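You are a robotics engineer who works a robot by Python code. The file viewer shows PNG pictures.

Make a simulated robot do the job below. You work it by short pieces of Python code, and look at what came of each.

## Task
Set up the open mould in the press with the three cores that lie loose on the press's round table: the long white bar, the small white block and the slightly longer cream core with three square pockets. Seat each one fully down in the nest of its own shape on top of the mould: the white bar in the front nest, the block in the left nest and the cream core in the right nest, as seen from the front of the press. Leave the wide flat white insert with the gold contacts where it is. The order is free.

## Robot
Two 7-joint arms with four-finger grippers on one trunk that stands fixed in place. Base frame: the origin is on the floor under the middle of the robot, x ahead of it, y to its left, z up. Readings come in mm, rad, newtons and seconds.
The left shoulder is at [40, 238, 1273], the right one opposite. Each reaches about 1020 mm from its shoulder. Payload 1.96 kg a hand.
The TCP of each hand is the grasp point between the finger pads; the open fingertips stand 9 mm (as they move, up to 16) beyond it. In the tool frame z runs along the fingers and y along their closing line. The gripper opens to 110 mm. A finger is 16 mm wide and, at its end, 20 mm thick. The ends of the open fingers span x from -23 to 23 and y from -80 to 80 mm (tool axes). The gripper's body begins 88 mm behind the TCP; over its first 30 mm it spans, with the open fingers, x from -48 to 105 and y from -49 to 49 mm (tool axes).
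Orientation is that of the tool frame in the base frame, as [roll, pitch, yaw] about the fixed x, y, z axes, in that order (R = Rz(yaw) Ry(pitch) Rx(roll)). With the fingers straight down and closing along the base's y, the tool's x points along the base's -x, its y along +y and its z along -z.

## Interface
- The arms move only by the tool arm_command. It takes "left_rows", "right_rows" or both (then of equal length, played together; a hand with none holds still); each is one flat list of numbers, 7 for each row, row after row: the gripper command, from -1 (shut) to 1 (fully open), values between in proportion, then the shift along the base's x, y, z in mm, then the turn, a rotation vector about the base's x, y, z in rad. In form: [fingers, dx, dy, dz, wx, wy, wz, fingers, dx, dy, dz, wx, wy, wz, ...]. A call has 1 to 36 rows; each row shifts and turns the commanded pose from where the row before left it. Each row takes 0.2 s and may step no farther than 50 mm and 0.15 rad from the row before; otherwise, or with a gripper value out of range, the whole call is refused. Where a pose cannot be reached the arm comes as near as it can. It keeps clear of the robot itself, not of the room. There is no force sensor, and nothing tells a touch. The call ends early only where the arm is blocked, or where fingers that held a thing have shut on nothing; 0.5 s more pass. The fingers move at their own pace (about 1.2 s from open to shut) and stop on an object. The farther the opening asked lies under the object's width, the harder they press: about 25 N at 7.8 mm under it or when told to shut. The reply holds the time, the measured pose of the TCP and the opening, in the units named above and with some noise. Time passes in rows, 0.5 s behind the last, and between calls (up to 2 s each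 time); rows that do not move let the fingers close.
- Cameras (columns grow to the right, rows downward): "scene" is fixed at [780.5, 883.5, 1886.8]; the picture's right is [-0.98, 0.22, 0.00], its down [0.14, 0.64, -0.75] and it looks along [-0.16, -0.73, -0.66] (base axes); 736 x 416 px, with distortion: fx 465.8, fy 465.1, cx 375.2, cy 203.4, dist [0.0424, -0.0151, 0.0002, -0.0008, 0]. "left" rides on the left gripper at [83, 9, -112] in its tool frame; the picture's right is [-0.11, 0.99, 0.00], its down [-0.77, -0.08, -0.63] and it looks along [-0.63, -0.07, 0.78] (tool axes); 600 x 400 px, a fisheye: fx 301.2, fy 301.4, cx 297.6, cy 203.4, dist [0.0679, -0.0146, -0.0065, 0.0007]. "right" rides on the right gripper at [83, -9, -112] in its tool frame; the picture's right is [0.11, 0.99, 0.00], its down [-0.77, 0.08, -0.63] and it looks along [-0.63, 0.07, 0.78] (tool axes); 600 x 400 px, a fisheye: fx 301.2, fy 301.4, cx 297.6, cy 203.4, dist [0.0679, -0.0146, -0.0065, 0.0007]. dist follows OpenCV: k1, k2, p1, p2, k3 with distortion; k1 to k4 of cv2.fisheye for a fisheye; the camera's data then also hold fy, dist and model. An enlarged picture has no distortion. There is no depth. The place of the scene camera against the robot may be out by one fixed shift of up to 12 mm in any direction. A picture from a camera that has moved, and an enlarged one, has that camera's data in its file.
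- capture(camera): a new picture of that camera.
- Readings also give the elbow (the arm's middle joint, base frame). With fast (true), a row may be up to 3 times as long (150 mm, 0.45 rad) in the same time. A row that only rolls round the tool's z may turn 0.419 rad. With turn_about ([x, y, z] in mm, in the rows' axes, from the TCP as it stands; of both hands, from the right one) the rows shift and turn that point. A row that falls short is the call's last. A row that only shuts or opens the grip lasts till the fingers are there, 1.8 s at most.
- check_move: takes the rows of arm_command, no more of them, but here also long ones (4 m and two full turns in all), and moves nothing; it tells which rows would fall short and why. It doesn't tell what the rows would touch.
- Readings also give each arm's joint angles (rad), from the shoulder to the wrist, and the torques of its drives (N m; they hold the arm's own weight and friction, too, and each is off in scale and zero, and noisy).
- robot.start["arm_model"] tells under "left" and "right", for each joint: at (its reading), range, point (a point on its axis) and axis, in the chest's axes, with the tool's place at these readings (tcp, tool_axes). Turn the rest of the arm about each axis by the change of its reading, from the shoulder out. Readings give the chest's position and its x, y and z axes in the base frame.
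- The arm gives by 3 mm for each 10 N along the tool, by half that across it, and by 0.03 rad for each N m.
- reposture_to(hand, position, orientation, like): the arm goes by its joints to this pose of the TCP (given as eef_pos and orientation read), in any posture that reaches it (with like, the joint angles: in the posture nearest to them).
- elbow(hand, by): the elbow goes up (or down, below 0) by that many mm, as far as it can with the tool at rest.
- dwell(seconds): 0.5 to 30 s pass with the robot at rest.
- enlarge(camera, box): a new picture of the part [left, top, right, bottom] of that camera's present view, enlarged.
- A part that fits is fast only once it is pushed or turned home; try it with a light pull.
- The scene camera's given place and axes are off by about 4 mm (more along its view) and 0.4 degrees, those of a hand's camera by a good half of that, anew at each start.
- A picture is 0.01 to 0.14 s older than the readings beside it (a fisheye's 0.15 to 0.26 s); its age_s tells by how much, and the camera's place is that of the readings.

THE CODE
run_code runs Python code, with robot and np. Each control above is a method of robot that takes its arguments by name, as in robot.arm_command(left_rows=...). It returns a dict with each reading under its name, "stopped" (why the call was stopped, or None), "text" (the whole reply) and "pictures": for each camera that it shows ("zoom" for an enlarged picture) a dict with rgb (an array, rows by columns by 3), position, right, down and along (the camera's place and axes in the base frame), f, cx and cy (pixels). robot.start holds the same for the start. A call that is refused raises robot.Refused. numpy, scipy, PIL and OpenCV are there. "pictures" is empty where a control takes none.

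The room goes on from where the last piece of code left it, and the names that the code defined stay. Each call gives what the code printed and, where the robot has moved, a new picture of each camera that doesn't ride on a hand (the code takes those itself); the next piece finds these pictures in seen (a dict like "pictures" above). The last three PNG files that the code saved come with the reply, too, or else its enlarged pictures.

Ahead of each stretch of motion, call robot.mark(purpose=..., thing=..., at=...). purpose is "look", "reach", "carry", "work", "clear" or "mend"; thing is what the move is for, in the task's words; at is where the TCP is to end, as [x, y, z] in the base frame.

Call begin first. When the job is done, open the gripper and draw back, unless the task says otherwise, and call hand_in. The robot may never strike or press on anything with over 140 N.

Request:
begin()

```text
The code runs in /workdir/runs/start0.
time_s: 0.0
left_eef_pos: [401.3, 393.6, 1378.0]
left_orientation: [-3.14, 0.0, -2.817]
left_finger_gap: 110.0
left_joint angles: [-0.115, 2.281, 0.511, 1.906, -1.438, 1.969, -2.878]
left_joint torques: [9.95, 11.78, 8.01, -7.67, 0.11, 0.06, -0.12]
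left_elbow: [105.1, 562.5, 1570.5]
right_eef_pos: [366.0, 0.9, 1507.9]
right_orientation: [3.139, -0.001, -2.818]
right_finger_gap: 110.0
right_joint angles: [2.407, 0.25, -1.388, 1.545, -1.656, 2.433, -2.876]
right_joint torques: [18.5, 2.5, 7.91, -7.88, 0.03, -0.09, -0.01]
right_elbow: [331.3, -314.2, 1598.0]
chest position: [0.3, 0.1, 1273.4]
chest axes: [[1.0, 0.0, 0.0], [0.0, 1.0, 0.0], [0.0, 0.0, 1.0]]
at 0 s; pictures: scene
```

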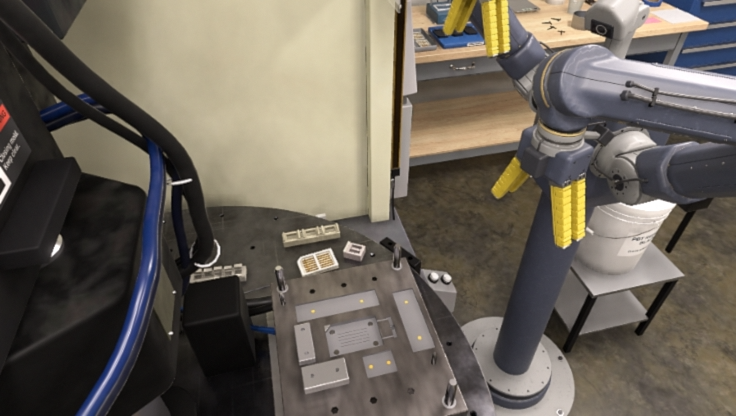

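```python
from PIL import Image
import cv2, json
print(robot.start.keys())
print(robot.start['arm_model'])
def save(p,name):
    Image.fromarray(p['rgb']).save(name)
r=robot.enlarge(camera='scene',box=[170,200,470,416]); 
print(r['text']); save(r['pictures']['zoom'],'a.png')
print({k:v for k,v in r['pictures']['zoom'].items() if k!='rgb'})
rl=robot.capture(camera='left'); save(rl['pictures']['left'],'l.png')
rr=robot.capture(camera='right'); save(rr['pictures']['right'],'r.png')
print({k:v for k,v in rl['pictures']['left'].items() if k!='rgb'})
print({k:v for k,v in rr['pictures']['right'].items() if k!='rgb'})
```

```text
dict_keys(['stopped', 'text', 'time_s', 'left_eef_pos', 'left_orientation', 'left_finger_gap', 'left_joint angles', 'left_joint torques', 'left_elbow', 'right_eef_pos', 'right_orientation', 'right_finger_gap', 'right_joint angles', 'right_joint torques', 'right_elbow', 'chest position', 'chest axes', 'pictures', 'arm_model'])
{'left': {'at': [-0.11449, 2.28115, 0.51156, 1.90607, -1.43867, 1.96856, -2.87787], 'range': [[-1.15192, 2.96706], [-0.40143, 2.56563], [-2.56563, 2.56563], [0.03491, 2.51327], [-2.86234, 2.86234], [-2.86234, 2.86234], [-3.00197, 3.00197]], 'point': [[40.0, 161.1, 0.0], [40.0, 238.3, 0.0], [49.9, 339.0, 86.0], [103.0, 563.2, 295.6], [206.9, 522.9, 323.2], [401.6, 394.3, 332.8], [401.6, 394.2, 277.8]], 'axis': [[0.0, -1.0, 0.0], [0.9934, 0.0, -0.1143], [-0.0745, -0.7581, -0.6478], [0.4107, 0.5686, -0.7127], [-0.8336, 0.5508, -0.0409], [-0.0531, 0.8648, 0.4994], [0.0, 0.0009, 1.0]], 'slides': [False, False, False, False, False, False, False], 'tcp': [401.6, 394.0, 104.9], 'tool_axes': [[-0.9476, -0.3194, 0.0003], [-0.3194, 0.9476, -0.0009], [0.0, -0.0009, -1.0]]}, 'right': {'at': [2.40629, 0.25011, -1.38789, 1.54462, -1.65597, 2.43334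, -2.8756], 'range': [[-1.15192, 2.96706], [-0.40143, 2.56563], [-2.56563, 2.56563], [0.03491, 2.51327], [-2.86234, 2.86234], [-2.86234, 2.86234], [-3.00197, 3.00197]], 'point': [[40.0, -161.1, 0.0], [40.0, -238.3, 0.0], [126.3, -271.2, 95.4], [328.5, -316.3, 328.0], [355.0, -221.3, 386.8], [365.6, -0.4, 461.8], [365.6, -0.3, 406.8]], 'axis': [[0.0, -1.0, 0.0], [0.7417, 0.0, -0.6708], [0.6499, -0.2474, 0.7186], [-0.7595, -0.1762, 0.6262], [0.0454, 0.9459, 0.3211], [-0.4813, 0.7211, -0.4985], [-0.0006, 0.002, -1.0]], 'slides': [False, False, False, False, False, False, False], 'tcp': [365.5, 0.1, 234.0], 'tool_axes': [[-0.9483, -0.3174, -0.0001], [-0.3174, 0.9483, 0.0021], [-0.0006, 0.002, -1.0]]}}
1.94 times; it has an f, cx and cy of its own
{'position': array([ 780.5,  883.5, 1886.8]), 'right': array([-0.9758,  0.2187,  0.    ]), 'down': array([ 0.1444,  0.6442, -0.7511]), 'along': array([-0.1643, -0.7329, -0.6602]), 'f': 903.5, 'cx': 473.4, 'cy': 6.5, 'age_s': 0.049}
{'position': array([ 319.1,  376.3, 1488.5]), 'right': array([-2.164e-01,  9.764e-01, -7.000e-04]), 'down': array([0.7574, 0.1684, 0.6309]), 'along': array([ 0.6161,  0.1359, -0.7758]), 'f': 301.2, 'cx': 297.6, 'cy': 203.4, 'fy': 301.4, 'dist': array([ 0.0679, -0.0146, -0.0065,  0.0007]), 'model': 'fisheye', 'age_s': 0.165}
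{'position': array([ 290.6,  -34. , 1618.5]), 'right': array([-4.163e-01,  9.093e-01, -1.000e-04]), 'down': array([0.706 , 0.3232, 0.6302]), 'along': array([ 0.573 ,  0.2623, -0.7765]), 'f': 301.2, 'cx': 297.6, 'cy': 203.4, 'fy': 301.4, 'dist': array([ 0.0679, -0.0146, -0.0065,  0.0007]), 'model': 'fisheye', 'age_s': 0.202}
at 0 s; pictures: a.png, l.png, r.png
```

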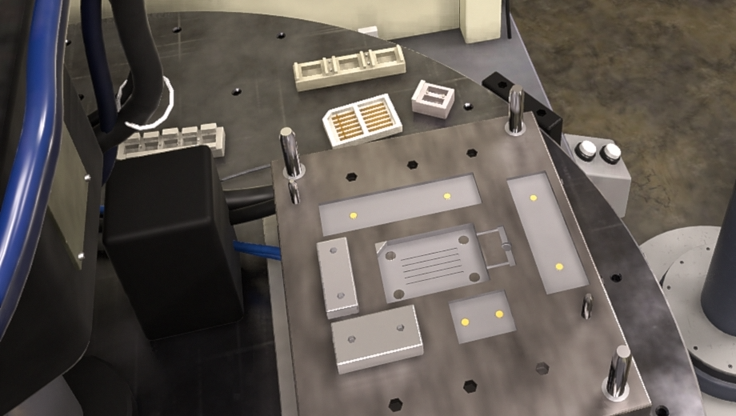

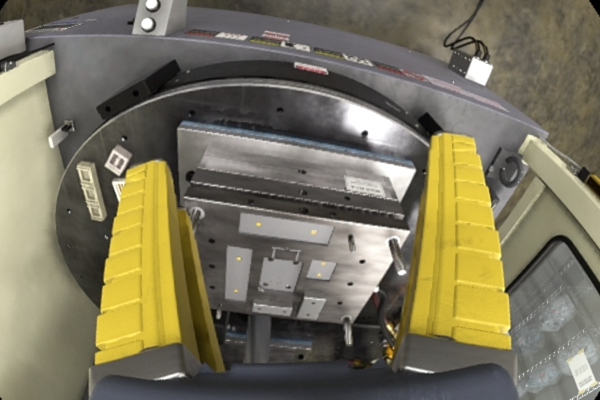

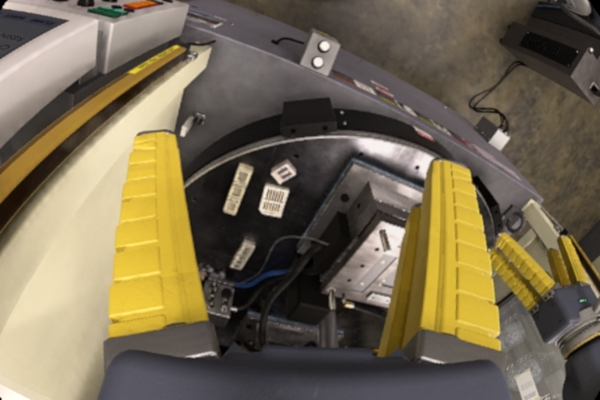

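```python
P={}
def zoom(cam,box,name):
    r=robot.enlarge(camera=cam,box=box); p=r['pictures']['zoom']; P[name]=p; save(p,name+'.png'); 
    print(name,p['rgb'].shape,{k:v for k,v in p.items() if k!='rgb'}); return p
P['l0']=rl['pictures']['left'];P['r0']=rr['pictures']['right'];P['s0']=robot.start['pictures']['scene']
zoom('scene',[270,212,385,282],'s1')
zoom('scene',[170,240,285,305],'s2')
zoom('scene',[265,270,465,400],'s3')
```

```text
s1 (416, 736, 3) {'position': array([ 780.5,  883.5, 1886.8]), 'right': array([-0.9758,  0.2187,  0.    ]), 'down': array([ 0.1444,  0.6442, -0.7511]), 'along': array([-0.1643, -0.7329, -0.6602]), 'f': 2766.4, 'cx': 650.4, 'cy': -51.1, 'age_s': 0.049}
s2 (416, 736, 3) {'position': array([ 780.5,  883.5, 1886.8]), 'right': array([-0.9758,  0.2187,  0.    ]), 'down': array([ 0.1444,  0.6442, -0.7511]), 'along': array([-0.1643, -0.7329, -0.6602]), 'f': 2978.4, 'cx': 1305.5, 'cy': -232.2, 'age_s': 0.049}
s3 (416, 736, 3) {'position': array([ 780.5,  883.5, 1886.8]), 'right': array([-0.9758,  0.2187,  0.    ]), 'down': array([ 0.1444,  0.6442, -0.7511]), 'along': array([-0.1643, -0.7329, -0.6602]), 'f': 1501.4, 'cx': 400.3, 'cy': -214.3, 'age_s': 0.049}
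at 0 s; pictures: s1.png, s2.png, s3.png
```

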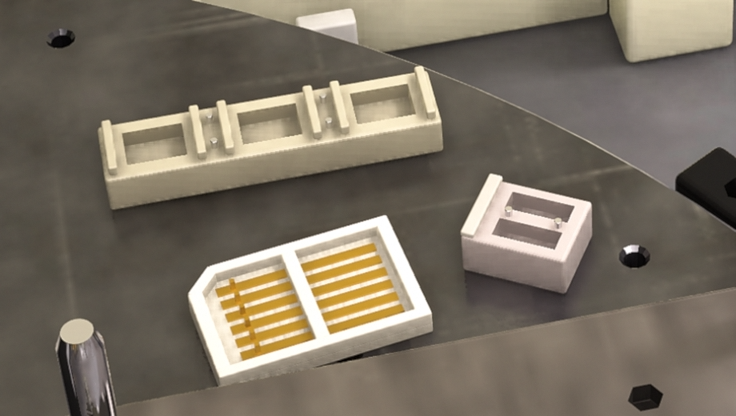

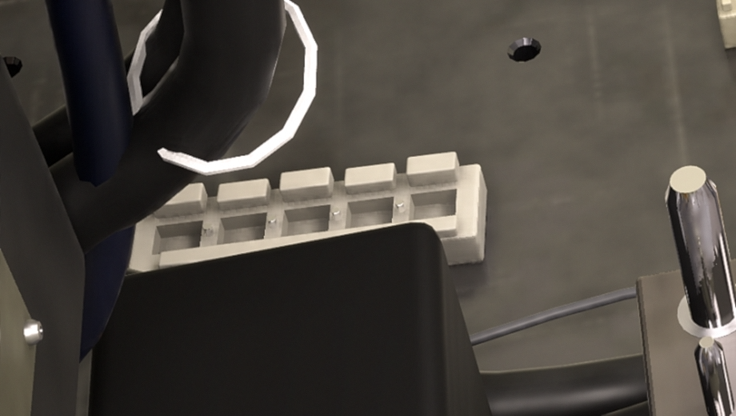

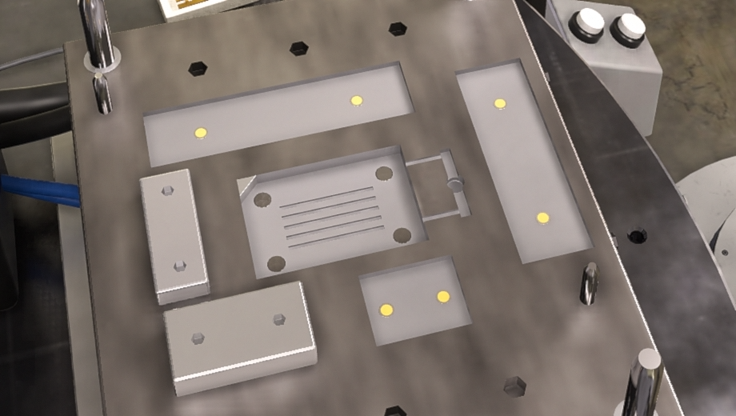

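```python
zoom('right',[205,145,325,225],'r1')
zoom('right',[185,210,305,290],'r2')
zoom('left',[200,195,380,330],'l1')
```

```text
r1 (600, 600, 3) {'position': array([ 290.6,  -34. , 1618.5]), 'right': array([-4.163e-01,  9.093e-01, -1.000e-04]), 'down': array([0.706 , 0.3232, 0.6302]), 'along': array([ 0.573 ,  0.2623, -0.7765]), 'f': 1461.3, 'cx': 465.3, 'cy': 392.9, 'age_s': 0.202}
r2 (600, 600, 3) {'position': array([ 290.6,  -34. , 1618.5]), 'right': array([-4.163e-01,  9.093e-01, -1.000e-04]), 'down': array([0.706 , 0.3232, 0.6302]), 'along': array([ 0.573 ,  0.2623, -0.7765]), 'f': 1419.6, 'cx': 564.3, 'cy': 67.4, 'age_s': 0.202}
l1 (600, 600, 3) {'position': array([ 319.1,  376.3, 1488.5]), 'right': array([-2.164e-01,  9.764e-01, -7.000e-04]), 'down': array([0.7574, 0.1684, 0.6309]), 'along': array([ 0.6161,  0.1359, -0.7758]), 'f': 931.3, 'cx': 326.4, 'cy': 101.3, 'age_s': 0.165}
at 0 s; pictures: r1.png, r2.png, l1.png
```

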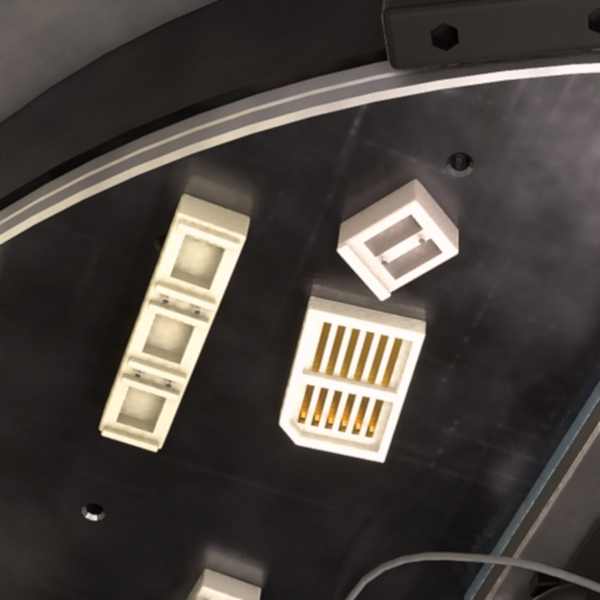

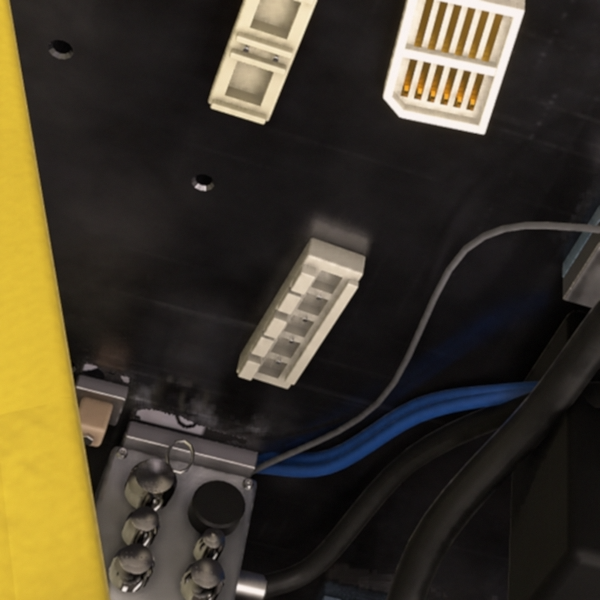

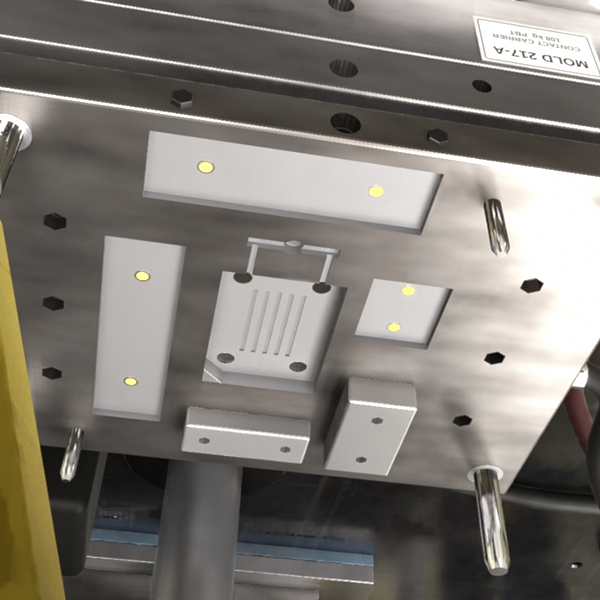

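```python
np.set_printoptions(precision=2,suppress=True,linewidth=150)
def Rc(p):
    M=np.array([p['right'],p['down'],p['along']]).T
    U,S,Vt=np.linalg.svd(M); return U@Vt
def ray(p,uv):
    u,v=uv
    if 'dist' in p:
        K=np.array([[p['f'],0,p['cx']],[0,p.get('fy',p['f']),p['cy']],[0,0,1.]])
        pts=np.array([[[u,v]]],float)
        if p.get('model')=='fisheye': q=cv2.fisheye.undistortPoints(pts,K,np.array(p['dist']))
        else: q=cv2.undistortPoints(pts,K,np.array(p['dist']))
        d=np.array([*q[0,0],1])
    else: d=np.array([(u-p['cx'])/p['f'],(v-p['cy'])/p['f'],1])
    d=Rc(p)@d; return np.array(p['position'],float),d/np.linalg.norm(d)
def tri(obs):
    A=np.zeros((3,3));b=np.zeros(3);rs=[]
    for n,uv in obs:
        o,d=ray(P[n],uv);M=np.eye(3)-np.outer(d,d);A+=M;b+=M@o;rs.append((o,M))
    x=np.linalg.solve(A,b); return x,np.array([np.linalg.norm(M@(x-o)) for o,M in rs])
def onz(n,uv,z):
    o,d=ray(P[n],uv);return o+d*(z-o[2])/d[2]
def proj(p,X):
    X=np.atleast_2d(X); q=(X-p['position'])@Rc(p)
    if 'dist' in p:
        K=np.array([[p['f'],0,p['cx']],[0,p.get('fy',p['f']),p['cy']],[0,0,1.]])
        if p.get('model')=='fisheye': return cv2.fisheye.projectPoints(q[None],np.zeros(3),np.zeros(3),K,np.array(p['dist']))[0][0]
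        return cv2.projectPoints(q,np.zeros(3),np.zeros(3),K,np.array(p['dist']))[0][:,0]
    return np.c_[p['cx']+p['f']*q[:,0]/q[:,2],p['cy']+p['f']*q[:,1]/q[:,2]]
for nm,a,b in [('front dot R',(500,103),(206,167)),('front dot L',(543,217.5),(376,191)),('right dot f',(357,100.5),(142.5,276)),('right dot b',(201,133),(130.5,381)),('left dot f',(443.5,297),(408.5,290.5)),('left dot b',(386.5,310),(394,327)),
  ('front c',(520,58),(149,131)),('front c',(593,248),(443,174)),('front c',(523,263),(420,234)),('front c',(455,71),(143,197)),
  ('right c',(400,61),(105,236)),('right c',(414,114),(186,246)),('right c',(151,167),(160,421)),('right c',(144,113),(93,414)),
  ('left c',(452,255),(373,279)),('left c',(472,324),(452,289)),('left c',(378,346),(428,349)),('left c',(359,275),(355,340))]:
    print(nm,*tri([('s3',a),('l1',b)]))
for nm,a,b in [('hole',(634,256),(460,163)),('hole',(61,38),(93,512)),('cream top',(441,121),(247,238)),('cream bot',(443,150),(250,216)),('cream top',(108,178),(158,451)),('block top',(592,202),(413,201)),('block top',(565,264),(458,251)),('block b',(566,293),(459,229)),('insert',(385,215),(309,308)),('insert',(432,314),(424,334)),('insert',(219,377),(383,462))]:
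    print(nm,*tri([('s1',a),('r1',b)]))
print(tri([('s2',(524,48)),('r2',(203,183))]))
for nm,a,b in [('bar',(479,165),(309,254)),('bar',(477,236),(362,274)),('bar b',(485,260),(365,256))]:
    print(nm,*tri([('s2',a),('r2',b)]))
```

```text
front dot R [ 609.9   384.76 1184.27] [0.7 0.7]
front dot L [ 607.45  462.35 1184.96] [0.9 0.9]
right dot f [ 689.56  364.6  1184.46] [0.02 0.02]
right dot b [ 779.52  366.86 1184.58] [0.44 0.44]
left dot f [ 670.64  495.75 1185.68] [0.53 0.53]
left dot b [ 700.56  496.36 1185.7 ] [0.45 0.45]
front c [ 590.83  358.25 1187.52] [0.33 0.33]
front c [ 587.85  487.65 1188.24] [1.15 1.15]
front c [ 626.3   488.34 1189.15] [0.87 0.87]
front c [ 630.43  359.61 1188.26] [0.27 0.27]
right c [ 660.04  344.91 1188.07] [0.16 0.16]
right c [ 660.23  382.81 1186.98] [0.16 0.16]
right c [ 808.77  386.75 1189.07] [0.15 0.15]
right c [ 809.36  349.17 1188.96] [0.76 0.76]
left c [ 661.4   475.23 1189.32] [0.11 0.11]
left c [ 660.8   515.09 1189.16] [0.53 0.53]
left c [ 709.16  516.85 1190.17] [0.59 0.59]
left c [ 710.47  477.25 1190.14] [0.97 0.97]
hole [ 611.93  108.44 1015.28] [2.13 2.13]
hole [ 833.54    5.39 1089.8 ] [4.74 4.74]
cream top [ 681.01   29.1  1033.7 ] [1.76 1.76]
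cream bot [ 680.91   28.29 1014.9 ] [1.78 1.78]
cream top [ 826.35   31.14 1034.22] [0.25 0.25]
block top [ 627.39   92.45 1036.06] [1.14 1.14]
block top [ 645.    123.21 1034.61] [1.34 1.34]
block b [ 644.6   123.15 1016.3 ] [1.72 1.72]
insert [ 712.56   71.83 1025.93] [1.71 1.71]
insert [ 702.48  130.66 1026.37] [1.03 1.03]
insert [ 791.08  145.06 1026.54] [1.03 1.03]
(array([ 905.61,   13.23, 1014.09]), array([0.95, 0.95]))
bar [ 921.73   85.75 1028.59] [0.96 0.96]
bar [ 923.45  120.62 1029.2 ] [0.19 0.19]
bar b [ 922.93  120.56 1014.97] [0.39 0.39]
at 0 s; pictures: none, as the robot has not moved
```

```python
zoom('scene',[0,0,368,208],'s4')
zoom('scene',[0,150,368,358],'s5')
zoom('right',[180,200,400,370],'r3')
```

```text
s4 (416, 736, 3) {'position': array([ 780.5,  883.5, 1886.8]), 'right': array([-0.98,  0.22,  0.  ]), 'down': array([ 0.14,  0.64, -0.75]), 'along': array([-0.16, -0.73, -0.66]), 'f': 937.1, 'cx': 744.2, 'cy': 406.7, 'age_s': 0.049}
s5 (416, 736, 3) {'position': array([ 780.5,  883.5, 1886.8]), 'right': array([-0.98,  0.22,  0.  ]), 'down': array([ 0.14,  0.64, -0.75]), 'along': array([-0.16, -0.73, -0.66]), 'f': 933.4, 'cx': 742.6, 'cy': 107.0, 'age_s': 0.049}
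r3 (600, 600, 3) {'position': array([ 290.6,  -34. , 1618.5]), 'right': array([-0.42,  0.91, -0.  ]), 'down': array([0.71, 0.32, 0.63]), 'along': array([ 0.57,  0.26, -0.78]), 'f': 721.2, 'cx': 322.4, 'cy': 75.7, 'age_s': 0.202}
at 0 s; pictures: s4.png, s5.png, r3.png
```

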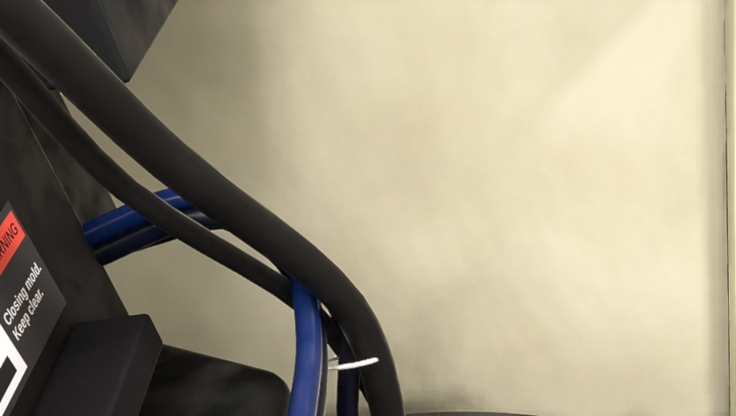

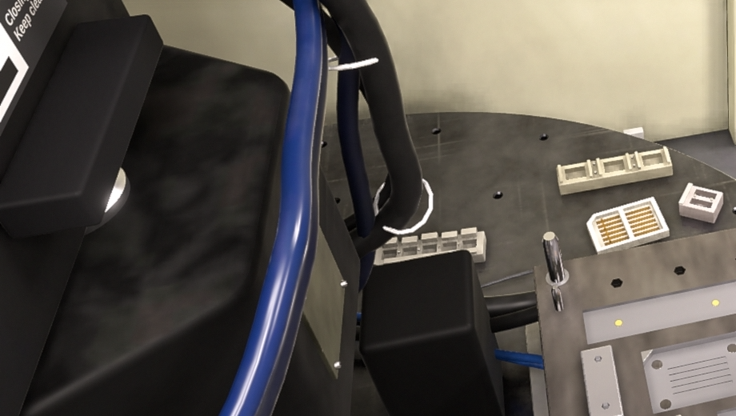

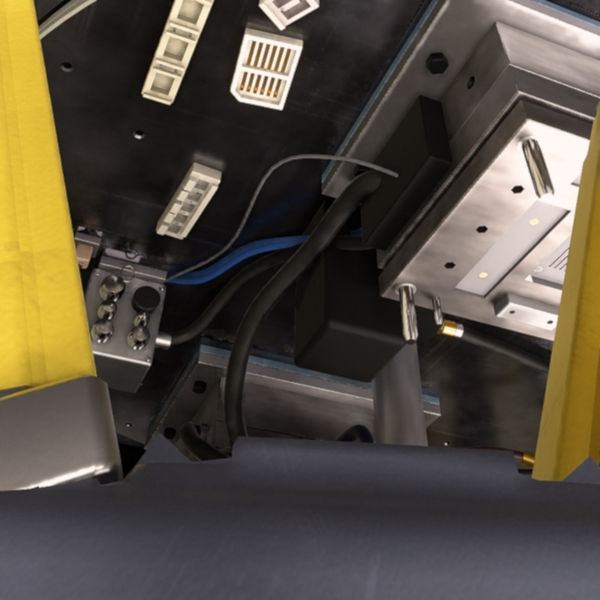

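```python
zoom('right',[215,225,275,285],'r4')
zoom('right',[208,158,268,218],'r5')
zoom('left',[60,130,160,230],'l2')
```

```text
r4 (600, 600, 3) {'position': array([ 290.6,  -34. , 1618.5]), 'right': array([-0.42,  0.91, -0.  ]), 'down': array([0.71, 0.32, 0.63]), 'along': array([ 0.57,  0.26, -0.78]), 'f': 2238.2, 'cx': 703.3, 'cy': -96.2, 'age_s': 0.202}
r5 (600, 600, 3) {'position': array([ 290.6,  -34. , 1618.5]), 'right': array([-0.42,  0.91, -0.  ]), 'down': array([0.71, 0.32, 0.63]), 'along': array([ 0.57,  0.26, -0.78]), 'f': 2238.2, 'cx': 753.3, 'cy': 417.8, 'age_s': 0.202}
l2 (600, 600, 3) {'position': array([ 319.1,  376.3, 1488.5]), 'right': array([-0.22,  0.98, -0.  ]), 'down': array([0.76, 0.17, 0.63]), 'along': array([ 0.62,  0.14, -0.78]), 'f': 1217.6, 'cx': 1190.6, 'cy': 418.4, 'age_s': 0.165}
at 0 s; pictures: r4.png, r5.png, l2.png
```

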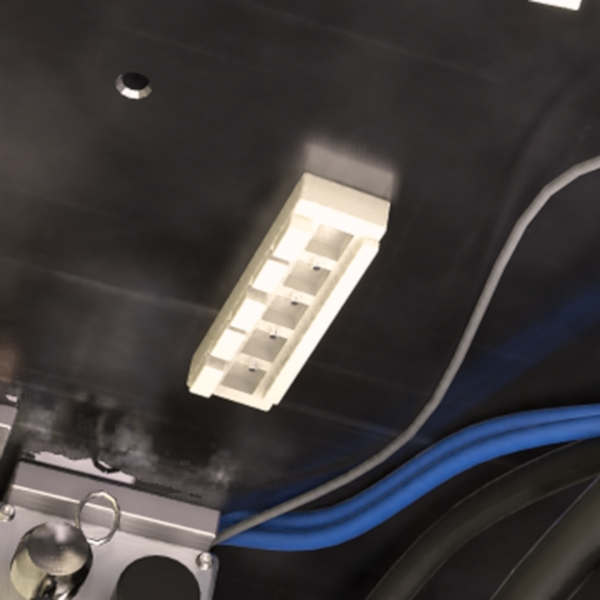

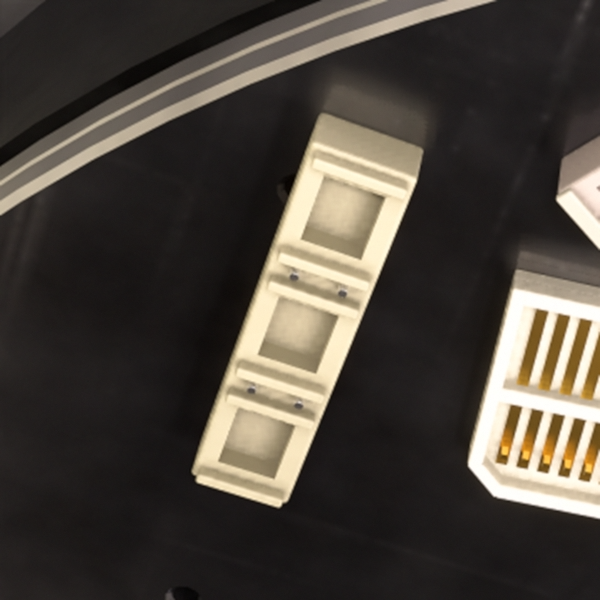

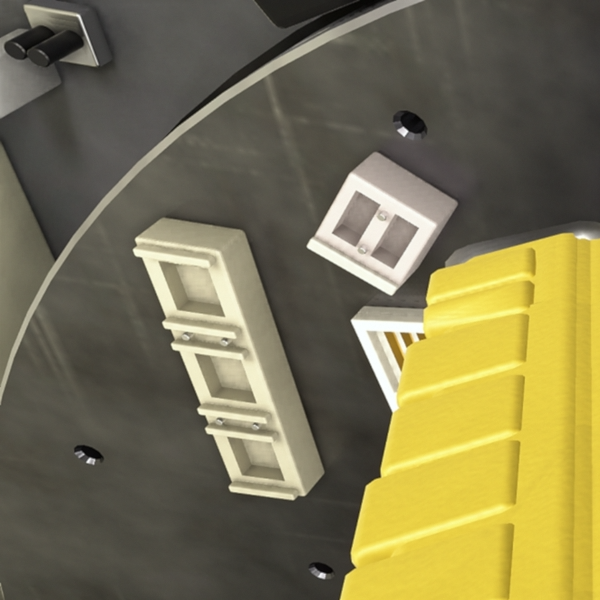

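```python
from scipy.spatial.transform import Rotation as Rot
print('holes')
print(tri([('s1',(634,256)),('r1',(460,163)),('l2',(409,124))]))
print(tri([('r1',(460,163)),('l2',(409,124))]))
print(tri([('s2',(524,48)),('r4',(133.5,85)),('l2',(321,570))]))
print(tri([('s1',(61,38)),('l2',(88,455))]))
print('bar')
for uv in [(303,173),(391,202)]: print(onz('r4',uv,1014.5))
for uv in [(302,197),(387,228),(187,386),(276,405)]: print(onz('r4',uv,1029))
print('cream')
for uv in [(321,112),(423,148)]: print(onz('r5',uv,1014.5))
for uv in [(313,143),(418,178),(192,471),(288,500)]: print(onz('r5',uv,1033))
print('block')
for uv in [(413,201),(458,251),(387,295),(343,243)]: print(onz('r1',uv,1035))
print('mould')
print('pillar FR top',tri([('s0',(397,246)),('r3',(545,192))]))
print('pillar FR base',tri([('s0',(396,268)),('r3',(530,143))]))
print('pillar BR top',tri([('s2',(687,179)),('r3',(411,338))]))
print('pillar BR base',tri([('s2',(712,314)),('r3',(406,290))]))
print('pillar FL top',tri([('s3',(650,359)),('l0',(402,273))]))
print('pillar FL base',onz('s0',(449,402),1189), onz('l0',(392,241),1189))
print('pin FL',tri([('s3',(591,265)),('l1',(502,252))]),onz('s3',(588,300),1189))
print('pin BR',tri([('s3',(99,75)),('l1',(67,477))]))
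print('pillar BL base',onz('l1',(485,472),1189))
print('block back',tri([('s3',(141,178)),('l1',(181,452))]),tri([('s3',(208,282)),('l1',(310,437))]))
print('block left',tri([('s3',(301,281)),('l1',(348,403))]),tri([('s3',(175,380)),('l1',(388,475))]))
for uv in [(406,255),(272,284)]: print(onz('s0',uv,1189))
print('box',tri([('s5',(468,251)),('r3',(305,337))]),tri([('s5',(368,262)),('r3',(297,365))]))
```

```text
holes
(array([ 611.23,  107.33, 1015.62]), array([2.36, 2.48, 1.94]))
(array([ 607.39,  108.21, 1020.37]), array([0.19, 0.19]))
(array([ 905.07,   12.14, 1015.06]), array([1.35, 2.  , 2.38]))
(array([ 842.4 ,  -88.34, 1012.87]), array([1.97, 1.97]))
bar
[ 921.93   85.42 1014.5 ]
[ 923.08  121.66 1014.5 ]
[ 919.37   86.29 1029.  ]
[ 922.18  121.38 1029.  ]
[1046.12   78.41 1029.  ]
[1042.68  115.45 1029.  ]
cream
[ 680.6    -4.24 1014.5 ]
[ 679.84   29.15 1014.5 ]
[ 680.25   -4.02 1033.  ]
[ 678.91   29.43 1033.  ]
[ 824.36   -1.76 1033.  ]
[ 823.37   32.16 1033.  ]
block
[ 626.89   93.19 1035.  ]
[ 643.44  123.67 1035.  ]
[ 681.19  102.77 1035.  ]
[ 662.04   72.16 1035.  ]
mould
pillar FR top (array([ 604.7 ,  297.67, 1241.61]), array([2.21, 2.21]))
pillar FR base (array([ 606.61,  301.4 , 1183.51]), array([1.42, 1.42]))
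pillar BR top (array([ 828.34,  303.73, 1242.38]), array([1.84, 1.84]))
pillar BR base (array([ 829.88,  306.02, 1186.38]), array([0.45, 0.45]))
pillar FL top (array([ 597.13,  580.48, 1248.65]), array([0.74, 0.74]))
pillar FL base [ 597.44  579.94 1189.  ] [ 596.48  580.25 1189.  ]
pin FL (array([ 599.86,  514.25, 1218.79]), array([1.68, 1.68])) [ 600.39  514.71 1189.  ]
pin BR (array([ 829.84,  340.85, 1217.48]), array([0.06, 0.06]))
pillar BL base [ 821.66  586.99 1189.  ]
block back (array([ 814.29,  401.71, 1202.96]), array([0.73, 0.73])) (array([ 786.8 ,  470.18, 1201.33]), array([0.13, 0.13]))
block left (array([ 741.68,  481.96, 1206.1 ]), array([0.56, 0.56])) (array([ 808.29,  520.83, 1206.35]), array([0.29, 0.29]))
[ 580.8   276.21 1189.  ]
[ 847.63  291.64 1189.  ]
box (array([ 920.14,  245.23, 1193.38]), array([13.9, 13.9])) (array([ 999.92,  257.13, 1194.69]), array([2.74, 2.74]))
at 0 s; pictures: none, as the robot has not moved
```

```python
from scipy.optimize import least_squares
AM=robot.start['arm_model']; CH=np.array([0,0,1273.2])
def fk(q,hand='left'):
    m=AM[hand]; R=np.eye(3); t=np.zeros(3); pts=[]
    for i in range(7):
        p=np.array(m['point'][i]);a=np.array(m['axis'][i]);a=a/np.linalg.norm(a)
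        pts.append(R@p+t+CH)
        Ri=Rot.from_rotvec(a*(q[i]-m['at'][i])).as_matrix()
        t=R@(p-Ri@p)+t; R=R@Ri
    return R@np.array(m['tcp'])+t+CH, R@np.array(m['tool_axes']).T, np.array(pts)
def ik(p,R,q0,hand='left',elb=None):
    rg=np.array(AM[hand]['range'])
    def f(q):
        pp,RR,pts=fk(q,hand)
        e=[(pp-p),300*Rot.from_matrix(RR@R.T).as_rotvec(),0.3*(q-q0)]
        return np.concatenate(e)
    s=least_squares(f,np.clip(q0,rg[:,0]+1e-3,rg[:,1]-1e-3),bounds=(rg[:,0],rg[:,1]))
    return s.x,np.linalg.norm(s.fun[:3]),np.linalg.norm(s.fun[3:6])/300
R0=np.diag([-1.,1,-1])
def ori(yaw,tilt=0,side=0):
    # yaw deg about z ; tilt: fingers lean toward local +x
    return Rot.from_euler('z',yaw,degrees=True).as_matrix()@Rot.from_euler('y',-tilt,degrees=True).as_matrix()@Rot.from_euler('x',side,degrees=True).as_matrix()@R0
q0=np.array(robot.start['left_joint angles'])
print(fk(q0)[:2])
def track(poses,q=q0,n=8):
    p0,Ra,_=fk(q)
    for p,R in poses:
        p=np.array(p,float); w=Rot.from_matrix(R@Ra.T).as_rotvec()
        for s in np.linspace(0,1,n+1)[1:]:
            q,e1,e2=ik(p0+(p-p0)*s,Rot.from_rotvec(w*s).as_matrix()@Ra,q)
        pts=fk(q)[2]
        print(p,q,round(e1,1),round(e2,3),'elbow',pts[3].round(),'wrist',pts[5].round())
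        p0,Ra=p,R
    return q
print('block'); track([((654,98,1280),ori(-30)),((654,98,1035),ori(-30)),((654,98,1280),ori(-30)),((685,496,1210),ori(1.5))])
print('cream'); track([((752,14,1280),ori(1)),((752,14,1035),ori(1)),((752,14,1280),ori(1)),((735,366,1210),ori(1.5))])
for t in [30,35,40,45]:
  for x in [940,950,960,980]:
    w=np.array([x,102,1035])-228*ori(-3,t)[:,2]; print(t,x,np.linalg.norm(w-[40,238.3,1273]).round(1),end='; ')
  print()
q=q0.copy(); 
for a in [0.035,0.1,0.2,0.3,0.4,0.5]:
    q[3]=a; pts=fk(q)[2]; print(a,np.linalg.norm(pts[5]-pts[1]))
```

```text
(array([ 401.48,  394.03, 1377.76]), array([[-0.95, -0.32, -0.  ],
       [-0.32,  0.95, -0.  ],
       [ 0.  , -0.  , -1.  ]]))
block
[ 654.   98. 1280.] [-1.12  2.57  1.45  1.69 -1.8   1.75 -3.  ] 60.9 0.23 elbow [ 391.  452. 1440.] wrist [ 571.  160. 1481.]
[ 654.   98. 1035.] [-1.15  2.57  0.98  1.79 -1.62  1.17 -2.92] 82.4 0.178 elbow [ 400.  456. 1414.] wrist [ 586.  194. 1289.]
[ 654.   98. 1280.] [-1.12  2.57  1.45  1.69 -1.8   1.75 -3.  ] 60.9 0.23 elbow [ 391.  452. 1440.] wrist [ 571.  160. 1481.]
[ 685.  496. 1210.] [-0.82  2.36  0.64  1.45 -1.57  1.45 -3.  ] 43.5 0.225 elbow [ 297.  536. 1478.] wrist [ 625.  447. 1414.]
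cream
[ 752.   14. 1280.] [-1.15  2.57  1.44  1.56 -1.72  1.57 -2.61] 143.7 0.355 elbow [ 397.  452. 1428.] wrist [ 612.  186. 1474.]
[ 752.   14. 1035.] [-1.15  2.57  1.01  1.73 -1.57  1.02 -2.38] 170.6 0.34 elbow [ 400.  456. 1414.] wrist [ 604.  200. 1304.]
[ 752.   14. 1280.] [-1.15  2.57  1.44  1.56 -1.72  1.57 -2.61] 143.7 0.355 elbow [ 397.  452. 1428.] wrist [ 612.  186. 1474.]
[ 735.  366. 1210.] [-0.99  2.53  0.87  1.29 -1.57  1.57 -3.  ] 31.1 0.153 elbow [ 368.  470. 1462.] wrist [ 686.  342. 1423.]
30 940 797.9; 30 950 807.8; 30 960 817.6; 30 980 837.4; 
35 940 781.9; 35 950 791.7; 35 960 801.6; 35 980 821.3; 
40 940 767.2; 40 950 777.0; 40 960 786.8; 40 980 806.5; 
45 940 753.9; 45 950 763.7; 45 960 773.5; 45 980 793.1; 
0.035 787.0232923409969
0.1 788.3263387866659
0.2 788.7305312736398
0.3 787.1941887524629
0.4 783.7213327351138
0.5 778.3210590012981
at 0 s; pictures: none, as the robot has not moved
```

```python
rng=np.random.default_rng(0)
rg=np.array(AM['left']['range'])
def allik(p,R,n=60):
    out=[]
    for i in range(n):
        q,e1,e2=ik(np.array(p,float),R,rng.uniform(rg[:,0],rg[:,1]))
        if e1<1 and e2<0.01: out.append(q)
    out=sorted(out,key=lambda q:(np.sign(q[5]),fk(q)[2][3][2]))
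    return out
for nm,p,R in [('block',(654,98,1035),ori(-30)),('cream',(752,14,1035),ori(1)),('bar',(950,102,1040),ori(-3,40)),('barplace+',(609,388,1215),ori(91.5,40)),('barplace-',(609,458,1215),ori(-88.5,40))]:
    print(nm)
    for q in allik(p,R,40):
        pts=fk(q)[2]
        if pts[3][2]>1230: print('  ',q,pts[3].round(),'margin',np.minimum(q-rg[:,0],rg[:,1]-q).min().round(2))
def state():
    return robot.capture(camera='left')
st=robot.start
def pose(st): return np.array(st['left_eef_pos'],float),Rot.from_euler('xyz',st['left_orientation']).as_matrix()
p0,Ra=pose(st)
w=Rot.from_matrix(ori(1)@Ra.T).as_rotvec()
print(robot.check_move(left_rows=[0,*(np.array([700,60,1250])-p0),*w,0,52,-46,-215,0,0,0])['text'])
```

```text
block
   [ 1.51  0.41 -1.5   1.47  2.16 -1.97  1.19] [ 459.  383. 1251.] margin 0.7
   [ 1.6   0.41 -1.65  1.47  2.18 -1.82  1.12] [ 460.  382. 1283.] margin 0.68
   [ 1.69  0.39 -1.8   1.47  2.21 -1.68  1.04] [ 459.  378. 1316.] margin 0.65
cream
   [ 1.55  0.06 -1.54  0.83  2.15 -1.92  1.41] [ 484.  231. 1263.] margin 0.46
   [ 1.55  0.06 -1.54  0.83  2.15 -1.91  1.41] [ 484.  231. 1263.] margin 0.46
   [ 1.64  0.05 -1.8   0.83  2.31 -1.75  1.32] [ 483.  228. 1296.] margin 0.45
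   [ 1.74  0.01 -2.09  0.83  2.53 -1.57  1.2 ] [ 479.  213. 1333.] margin 0.33
   [ 1.72  0.02 -2.03  0.83 -1.62  1.61 -2.87] [ 480.  217. 1326.] margin 0.13
   [ 1.83 -0.07 -2.4   0.83 -1.16  1.42 -2.91] [ 471.  187. 1364.] margin 0.09
   [ 1.87 -0.11 -2.55  0.83 -0.97  1.37 -2.95] [ 466.  171. 1376.] margin 0.02
   [ 1.87 -0.12 -2.57  0.83 -0.95  1.36 -2.96] [ 466.  169. 1377.] margin 0.0
bar
   [ 1.51 -0.4   1.63  0.52 -1.21 -0.93 -0.01] [ 460.   98. 1245.] margin 0.01
   [ 1.51 -0.39  1.64  0.52 -1.22 -0.92 -0.01] [ 460.   98. 1246.] margin 0.01
   [ 1.54  0.06 -1.76  0.52  1.62 -0.96  0.82] [ 483.  232. 1252.] margin 0.46
   [ 1.57  0.05 -1.9   0.52  1.74 -0.91  0.81] [ 484.  229. 1262.] margin 0.45
   [ 1.64 -0.35  2.25  0.52 -1.86 -0.73 -0.02] [ 465.  112. 1282.] margin 0.05
   [ 1.48 -0.39  1.49  0.52  1.55  0.97  2.64] [ 459.   98. 1236.] margin 0.01
   [ 1.51 -0.39  1.65  0.52  1.43  0.92  2.64] [ 460.   99. 1246.] margin 0.01
   [ 1.6   0.04 -2.04  0.52 -1.74  0.86 -2.79] [ 484.  226. 1270.] margin 0.21
   [ 1.61  0.03 -2.08  0.52 -1.7   0.85 -2.79] [ 484.  224. 1273.] margin 0.21
   [ 1.61 -0.37  2.1   0.52  1.05  0.78  2.71] [ 464.  107. 1274.] margin 0.04
   [ 1.61  0.03 -2.1   0.52 -1.66  0.84 -2.79] [ 483.  223. 1275.] margin 0.21
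   [ 1.69 -0.3   2.57  0.52  0.55  0.65  2.86] [ 469.  126. 1296.] margin 0.0
   [ 1.69 -0.04 -2.57  0.52 -1.1   0.69 -2.83] [ 482.  201. 1298.] margin 0.0
   [ 1.69 -0.04 -2.57  0.52 -1.1   0.69 -2.83] [ 482.  201. 1298.] margin 0.0
barplace+
   [ 2.03  0.67 -1.98  1.66  2.57 -2.63 -2.77] [ 374.  488. 1425.] margin 0.23
   [ 2.11  0.64 -2.11  1.66  2.48 -2.44 -2.91] [ 369.  478. 1450.] margin 0.09
   [ 2.34  0.44 -2.57  1.66  2.39 -1.88  2.99] [ 351.  410. 1539.] margin 0.0
   [ 2.34  0.44 -2.57  1.66  2.39 -1.88  2.99] [ 351.  410. 1539.] margin 0.0
   [ 2.    0.68 -1.93  1.66 -2.86  2.73 -1.89] [ 376.  492. 1414.] margin 0.0
   [ 2.04  0.66 -2.    1.66 -2.72  2.6  -1.78] [ 373.  487. 1428.] margin 0.15
   [-0.93  2.57  0.86  1.66 -2.29  2.21 -1.5 ] [ 362.  458. 1485.] margin 0.0
   [-0.93  2.57  0.86  1.66 -2.29  2.21 -1.5 ] [ 362.  458. 1485.] margin 0.0
   [-0.93  2.57  0.86  1.66 -2.29  2.21 -1.5 ] [ 362.  458. 1485.] margin 0.0
   [-0.93  2.57  0.86  1.66 -2.29  2.21 -1.5 ] [ 362.  458. 1485.] margin 0.0
   [-0.93  2.57  0.86  1.66 -2.29  2.21 -1.5 ] [ 362.  458. 1485.] margin 0.0
   [-0.93  2.57  0.86  1.66 -2.29  2.21 -1.5 ] [ 362.  458. 1485.] margin 0.0
   [-0.93  2.57  0.86  1.66 -2.29  2.21 -1.5 ] [ 362.  458. 1485.] margin 0.0
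   [ 2.3   0.5  -2.46  1.66 -2.07  2.   -1.39] [ 355.  431. 1520.] margin 0.1
   [ 2.34  0.44 -2.57  1.66 -1.95  1.88 -1.34] [ 351.  410. 1539.] margin 0.0
   [ 2.34  0.44 -2.57  1.66 -1.95  1.88 -1.34] [ 351.  410. 1539.] margin 0.0
   [ 2.34  0.44 -2.57  1.66 -1.95  1.88 -1.34] [ 351.  410. 1539.] margin 0.0
barplace-
   [ 1.44  1.05 -0.99  1.23  2.86 -2.26 -0.38] [ 286.  607. 1259.] margin 0.0
   [ 1.44  1.05 -0.99  1.23  2.86 -2.26 -0.38] [ 286.  607. 1259.] margin 0.0
   [ 1.44  1.05 -0.99  1.23  2.86 -2.26 -0.39] [ 286.  608. 1259.] margin 0.0
   [ 1.99  0.08  1.94  1.23 -0.68 -2.68 -1.54] [ 446.  303. 1441.] margin 0.18
   [ 1.46  1.05 -1.02  1.23 -1.88  2.24  1.13] [ 284.  609. 1263.] margin 0.62
   [ 1.86  1.09 -1.71  1.23 -1.42  1.93  1.16] [ 265.  616. 1335.] margin 0.85
   [ 1.95  1.08 -1.86  1.23 -1.33  1.88  1.15] [ 262.  614. 1351.] margin 0.7
   [ 1.99  1.08 -1.94  1.23 -1.29  1.86  1.14] [ 262.  613. 1359.] margin 0.63
   [-1.08  2.08  1.07  1.23 -1.21  1.81  1.12] [ 261.  610. 1374.] margin 0.07
   [-0.95  2.13  0.82  1.23 -1.04  1.74  1.07] [ 260.  601. 1404.] margin 0.2
   [-0.92  2.14  0.76  1.23 -1.    1.72  1.05] [ 261.  598. 1411.] margin 0.23
   [-0.89  2.16  0.7   1.23 -0.95  1.7   1.03] [ 262.  594. 1420.] margin 0.26
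   [ 1.95  0.06  1.86  1.23  0.1   2.86 -0.84] [ 452.  297. 1426.] margin 0.0
   [ 2.3   0.94 -2.57  1.23 -0.86  1.67  0.99] [ 264.  585. 1436.] margin 0.0
   [ 2.06  0.11  2.06  1.23  0.27  2.47 -0.46] [ 433.  315. 1464.] margin 0.4
   [ 2.08  0.12  2.09  1.23  0.27  2.43 -0.42] [ 430.  318. 1470.] margin 0.44
   [ 2.09  0.12  2.11  1.23  0.28  2.39 -0.39] [ 427.  321. 1474.] margin 0.45
   [ 2.1   0.13  2.14  1.23  0.28  2.36 -0.36] [ 424.  324. 1478.] margin 0.43
   [ 2.18  0.19  2.29  1.23  0.27  2.17 -0.18] [ 405.  347. 1501.] margin 0.27
   [-0.73  2.52 -0.09  1.23 -0.24  1.65  0.57] [ 304.  497. 1519.] margin 0.04
   [-0.74  2.56 -0.15  1.23 -0.18  1.66  0.51] [ 311.  484. 1524.] margin 0.0
   [-0.74  2.57 -0.16  1.23 -0.18  1.67  0.51] [ 311.  484. 1524.] margin 0.0
left hand would fall short: row 1, 2 (row 1: joint 1, 2 at its end (1 is at the shoulder); short by 172.0 mm and 0.105 rad; another posture of the arm reaches the last pose)
at 0 s; pictures: scene
```

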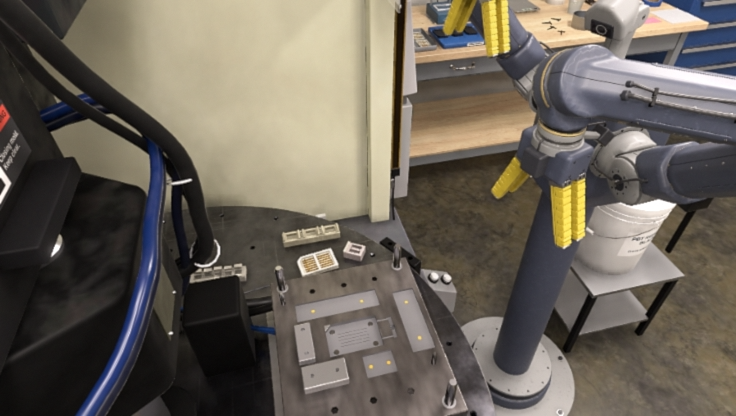

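```python
def orb(yaw,tilt=0):
    # camera on the far/upper side
    return ori(yaw,tilt)@Rot.from_euler('z',np.pi).as_matrix()
for p,R,g in [((640,120,1300),orb(-30),[2.1,0.3,-2.3,1.2,-1.5,1.8,0]),((700,110,1300),orb(-3,42),[2.1,0.3,-2.3,1.5,-1.5,1.2,0]),((560,200,1380),orb(-3,42),[2.1,0.3,-2.3,1.5,-1.5,1.2,0]),((560,200,1380),orb(-3,42),[1.8,0.6,-1.6,1.5,-1.5,1.2,0])]:
    q1,e1,e2=ik(np.array(p,float),R,np.array(g)); print(p,q1,e1,e2)
    for s in np.linspace(0,1,11):
        pp,RR,pts=fk(q0+(q1-q0)*s); d=np.array(p)-p0; t=np.clip((pp-p0)@d/(d@d),0,1)
        print('  ',round(s,1),pp.round(),RR[:,2],'elb',pts[3].round(),'wr',pts[5].round(),'dev',np.linalg.norm(pp-p0-t*d).round())
def curve(nA,A,nB,B):
    B=np.array(B,float); BB=np.concatenate([np.linspace(B[i],B[i+1],20) for i in range(len(B)-1)])
    for a in A:
        res=[tri([(nA,a),(nB,b)]) for b in BB]; i=np.argmin([r[1][0] for r in res]); print(a,BB[i].round(),res[i][0].round(),res[i][1][0].round(1))
curve('s5',[(365,245),(390,222),(405,190),(398,150),(380,80),(350,20)],'r3',[(372,180),(340,210),(300,262),(262,305),(240,345),(234,390),(238,435)])
```

```text
(640, 120, 1300) [ 2.26  0.32 -2.12  1.33 -1.43  1.8  -0.29] 5.78668266762256e-05 3.322589352003915e-07
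   0.0 [ 401.  394. 1378.] [-0. -0. -1.] elb [ 103.  563. 1569.] wr [ 402.  394. 1606.] dev 1.0
   0.1 [ 385.  477. 1360.] [ 0.08 -0.21 -0.97] elb [  44.  620. 1500.] wr [ 366.  525. 1582.] dev 87.0
   0.2 [ 383.  526. 1313.] [ 0.15 -0.41 -0.9 ] elb [  22.  659. 1414.] wr [ 349.  620. 1517.] dev 149.0
   0.3 [ 406.  533. 1254.] [ 0.16 -0.59 -0.79] elb [  41.  679. 1328.] wr [ 369.  668. 1434.] dev 187.0
   0.4 [ 452.  498. 1205.] [ 0.11 -0.72 -0.69] elb [  96.  678. 1260.] wr [ 426.  662. 1361.] dev 208.0
   0.5 [ 506.  429. 1179.] [ 0.01 -0.78 -0.62] elb [ 176.  658. 1226.] wr [ 504.  608. 1320.] dev 212.0
   0.6 [ 554.  341. 1176.] [-0.12 -0.77 -0.62] elb [ 262.  620. 1231.] wr [ 580.  517. 1318.] dev 186.0
   0.7 [ 587.  252. 1190.] [-0.21 -0.68 -0.7 ] elb [ 339.  567. 1275.] wr [ 635.  407. 1350.] dev 144.0
   0.8 [ 607.  179. 1213.] [-0.24 -0.51 -0.83] elb [ 389.  501. 1349.] wr [ 661.  295. 1402.] dev 99.0
   0.9 [ 623.  134. 1247.] [-0.16 -0.28 -0.95] elb [ 405.  428. 1441.] wr [ 660.  197. 1462.] dev 57.0
   1.0 [ 640.  120. 1300.] [-0. -0. -1.] elb [ 382.  349. 1534.] wr [ 640.  120. 1528.] dev 0.0
(700, 110, 1300) [ 2.32  0.43 -2.13  1.76 -1.98  1.16  1.  ] 0.0004663230393103212 2.6277380206817426e-06
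   0.0 [ 401.  394. 1378.] [-0. -0. -1.] elb [ 103.  563. 1569.] wr [ 402.  394. 1606.] dev 1.0
   0.1 [ 393.  481. 1354.] [ 0.14 -0.12 -0.98] elb [  43.  617. 1504.] wr [ 362.  510. 1578.] dev 91.0
   0.2 [ 399.  534. 1303.] [ 0.25 -0.24 -0.94] elb [  18.  656. 1422.] wr [ 343.  590. 1517.] dev 159.0
   0.3 [ 429.  544. 1242.] [ 0.31 -0.36 -0.88] elb [  32.  677. 1340.] wr [ 357.  625. 1443.] dev 204.0
   0.4 [ 481.  509. 1192.] [ 0.34 -0.45 -0.82] elb [  82.  680. 1274.] wr [ 404.  613. 1380.] dev 233.0
   0.5 [ 543.  439. 1166.] [ 0.34 -0.52 -0.79] elb [ 156.  665. 1240.] wr [ 466.  557. 1345.] dev 235.0
   0.6 [ 598.  349. 1165.] [ 0.32 -0.53 -0.78] elb [ 238.  634. 1244.] wr [ 524.  469. 1344.] dev 204.0
   0.7 [ 638.  255. 1183.] [ 0.33 -0.48 -0.81] elb [ 312.  589. 1285.] wr [ 562.  365. 1368.] dev 155.0
   0.8 [ 663.  177. 1211.] [ 0.39 -0.38 -0.84] elb [ 362.  532. 1358.] wr [ 573.  263. 1402.] dev 104.0
   0.9 [ 682.  126. 1247.] [ 0.51 -0.22 -0.83] elb [ 378.  467. 1448.] wr [ 565.  177. 1436.] dev 57.0
   1.0 [ 700.  110. 1300.] [ 0.67 -0.04 -0.74] elb [ 356.  396. 1541.] wr [ 548.  118. 1469.] dev 0.0
(560, 200, 1380) [ 2.64  0.7  -2.15  2.09 -1.86  1.3   0.89] 0.0004739577981858338 2.2470320190920204e-06
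   0.0 [ 401.  394. 1378.] [-0. -0. -1.] elb [ 103.  563. 1569.] wr [ 402.  394. 1606.] dev 1.0
   0.1 [ 380.  471. 1364.] [ 0.13 -0.1  -0.99] elb [  33.  611. 1514.] wr [ 349.  494. 1588.] dev 81.0
   0.2 [ 373.  515. 1327.] [ 0.24 -0.21 -0.95] elb [  -1.  647. 1440.] wr [ 317.  563. 1542.] dev 135.0
   0.3 [ 390.  521. 1283.] [ 0.32 -0.33 -0.89] elb [   3.  671. 1365.] wr [ 317.  596. 1485.] dev 160.0
   0.4 [ 428.  492. 1250.] [ 0.36 -0.42 -0.83] elb [  42.  681. 1306.] wr [ 346.  589. 1440.] dev 163.0
   0.5 [ 474.  435. 1240.] [ 0.37 -0.49 -0.79] elb [ 105.  677. 1276.] wr [ 390.  546. 1420.] dev 161.0
   0.6 [ 514.  362. 1251.] [ 0.37 -0.51 -0.78] elb [ 174.  661. 1284.] wr [ 430.  478. 1428.] dev 145.0
   0.7 [ 540.  290. 1275.] [ 0.39 -0.47 -0.79] elb [ 234.  633. 1329.] wr [ 452.  397. 1455.] dev 112.0
   0.8 [ 553.  231. 1304.] [ 0.44 -0.38 -0.81] elb [ 268.  596. 1402.] wr [ 452.  317. 1490.] dev 77.0
   0.9 [ 558.  199. 1337.] [ 0.54 -0.23 -0.81] elb [ 267.  551. 1491.] wr [ 435.  251. 1522.] dev 43.0
   1.0 [ 560.  200. 1380.] [ 0.67 -0.04 -0.74] elb [ 227.  501. 1578.] wr [ 408.  208. 1549.] dev 0.0
(560, 200, 1380) [ 2.33  0.78 -1.73  2.09 -2.12  1.69  0.75] 0.0003879909527314387 1.962241238618304e-06
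   0.0 [ 401.  394. 1378.] [-0. -0. -1.] elb [ 103.  563. 1569.] wr [ 402.  394. 1606.] dev 1.0
   0.1 [ 379.  466. 1367.] [ 0.11 -0.07 -0.99] elb [  40.  608. 1518.] wr [ 353.  484. 1593.] dev 77.0
   0.2 [ 368.  512. 1336.] [ 0.21 -0.16 -0.96] elb [   5.  643. 1452.] wr [ 320.  549. 1556.] dev 130.0
   0.3 [ 377.  528. 1296.] [ 0.28 -0.25 -0.93] elb [   3.  667. 1381.] wr [ 313.  584. 1508.] dev 159.0
   0.4 [ 406.  514. 1263.] [ 0.33 -0.32 -0.89] elb [  32.  679. 1321.] wr [ 332.  588. 1465.] dev 167.0
   0.5 [ 447.  475. 1245.] [ 0.35 -0.38 -0.86] elb [  84.  680. 1282.] wr [ 367.  561. 1440.] dev 163.0
   0.6 [ 489.  418. 1248.] [ 0.37 -0.4  -0.84] elb [ 149.  668. 1272.] wr [ 405.  508. 1439.] dev 155.0
   0.7 [ 524.  353. 1268.] [ 0.4  -0.37 -0.84] elb [ 213.  646. 1294.] wr [ 433.  437. 1459.] dev 130.0
   0.8 [ 546.  289. 1300.] [ 0.46 -0.3  -0.84] elb [ 264.  614. 1346.] wr [ 442.  357. 1491.] dev 91.0
   0.9 [ 557.  236. 1338.] [ 0.55 -0.18 -0.81] elb [ 291.  574. 1419.] wr [ 432.  277. 1523.] dev 47.0
   1.0 [ 560.  200. 1380.] [ 0.67 -0.04 -0.74] elb [ 287.  528. 1502.] wr [ 408.  208. 1549.] dev 0.0
(365, 245) [245. 337.] [1018.  200. 1162.] 0.3
(390, 222) [245. 337.] [ 990.  191. 1179.] 0.3
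(405, 190) [239. 350.] [ 968.  180. 1209.] 0.1
(398, 150) [234. 395.] [ 963.  177. 1261.] 0.0
(380, 80) [238. 435.] [ 953.  170. 1322.] 18.7
(350, 20) [238. 435.] [ 953.  156. 1352.] 47.6
at 0 s; pictures: none, as the robot has not moved
```

```python
zoom('scene',[350,320,450,385],'s6')
zoom('left',[290,220,350,290],'l3')
zoom('scene',[420,40,736,260],'s7')
curve('s2',[(471,340),(520,320),(580,301),(637,292)],'r2',[(300,450),(380,402),(410,355),(440,285),(470,245),(520,227),(600,228)])
```

```text
s6 (416, 736, 3) {'position': array([ 780.5,  883.5, 1886.8]), 'right': array([-0.98,  0.22,  0.  ]), 'down': array([ 0.14,  0.64, -0.75]), 'along': array([-0.16, -0.73, -0.66]), 'f': 3012.5, 'cx': 208.0, 'cy': -752.8, 'age_s': 0.049}
l3 (600, 600, 3) {'position': array([ 319.1,  376.3, 1488.5]), 'right': array([-0.22,  0.98, -0.  ]), 'down': array([0.76, 0.17, 0.63]), 'along': array([ 0.62,  0.14, -0.78]), 'f': 2238.2, 'cx': 128.3, 'cy': -93.2, 'age_s': 0.165}
s7 (416, 736, 3) {'position': array([ 780.5,  883.5, 1886.8]), 'right': array([-0.98,  0.22,  0.  ]), 'down': array([ 0.14,  0.64, -0.75]), 'along': array([-0.16, -0.73, -0.66]), 'f': 883.0, 'cx': 23.2, 'cy': 308.5, 'age_s': 0.049}
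(471, 340) [434. 300.] [ 927.  169. 1029.] 0.2
(520, 320) [440. 285.] [ 909.  166. 1033.] 0.2
(580, 301) [453. 268.] [ 887.  166. 1037.] 0.3
(637, 292) [468. 247.] [ 866.  167. 1038.] 0.2
at 0 s; pictures: s6.png, l3.png, s7.png
```

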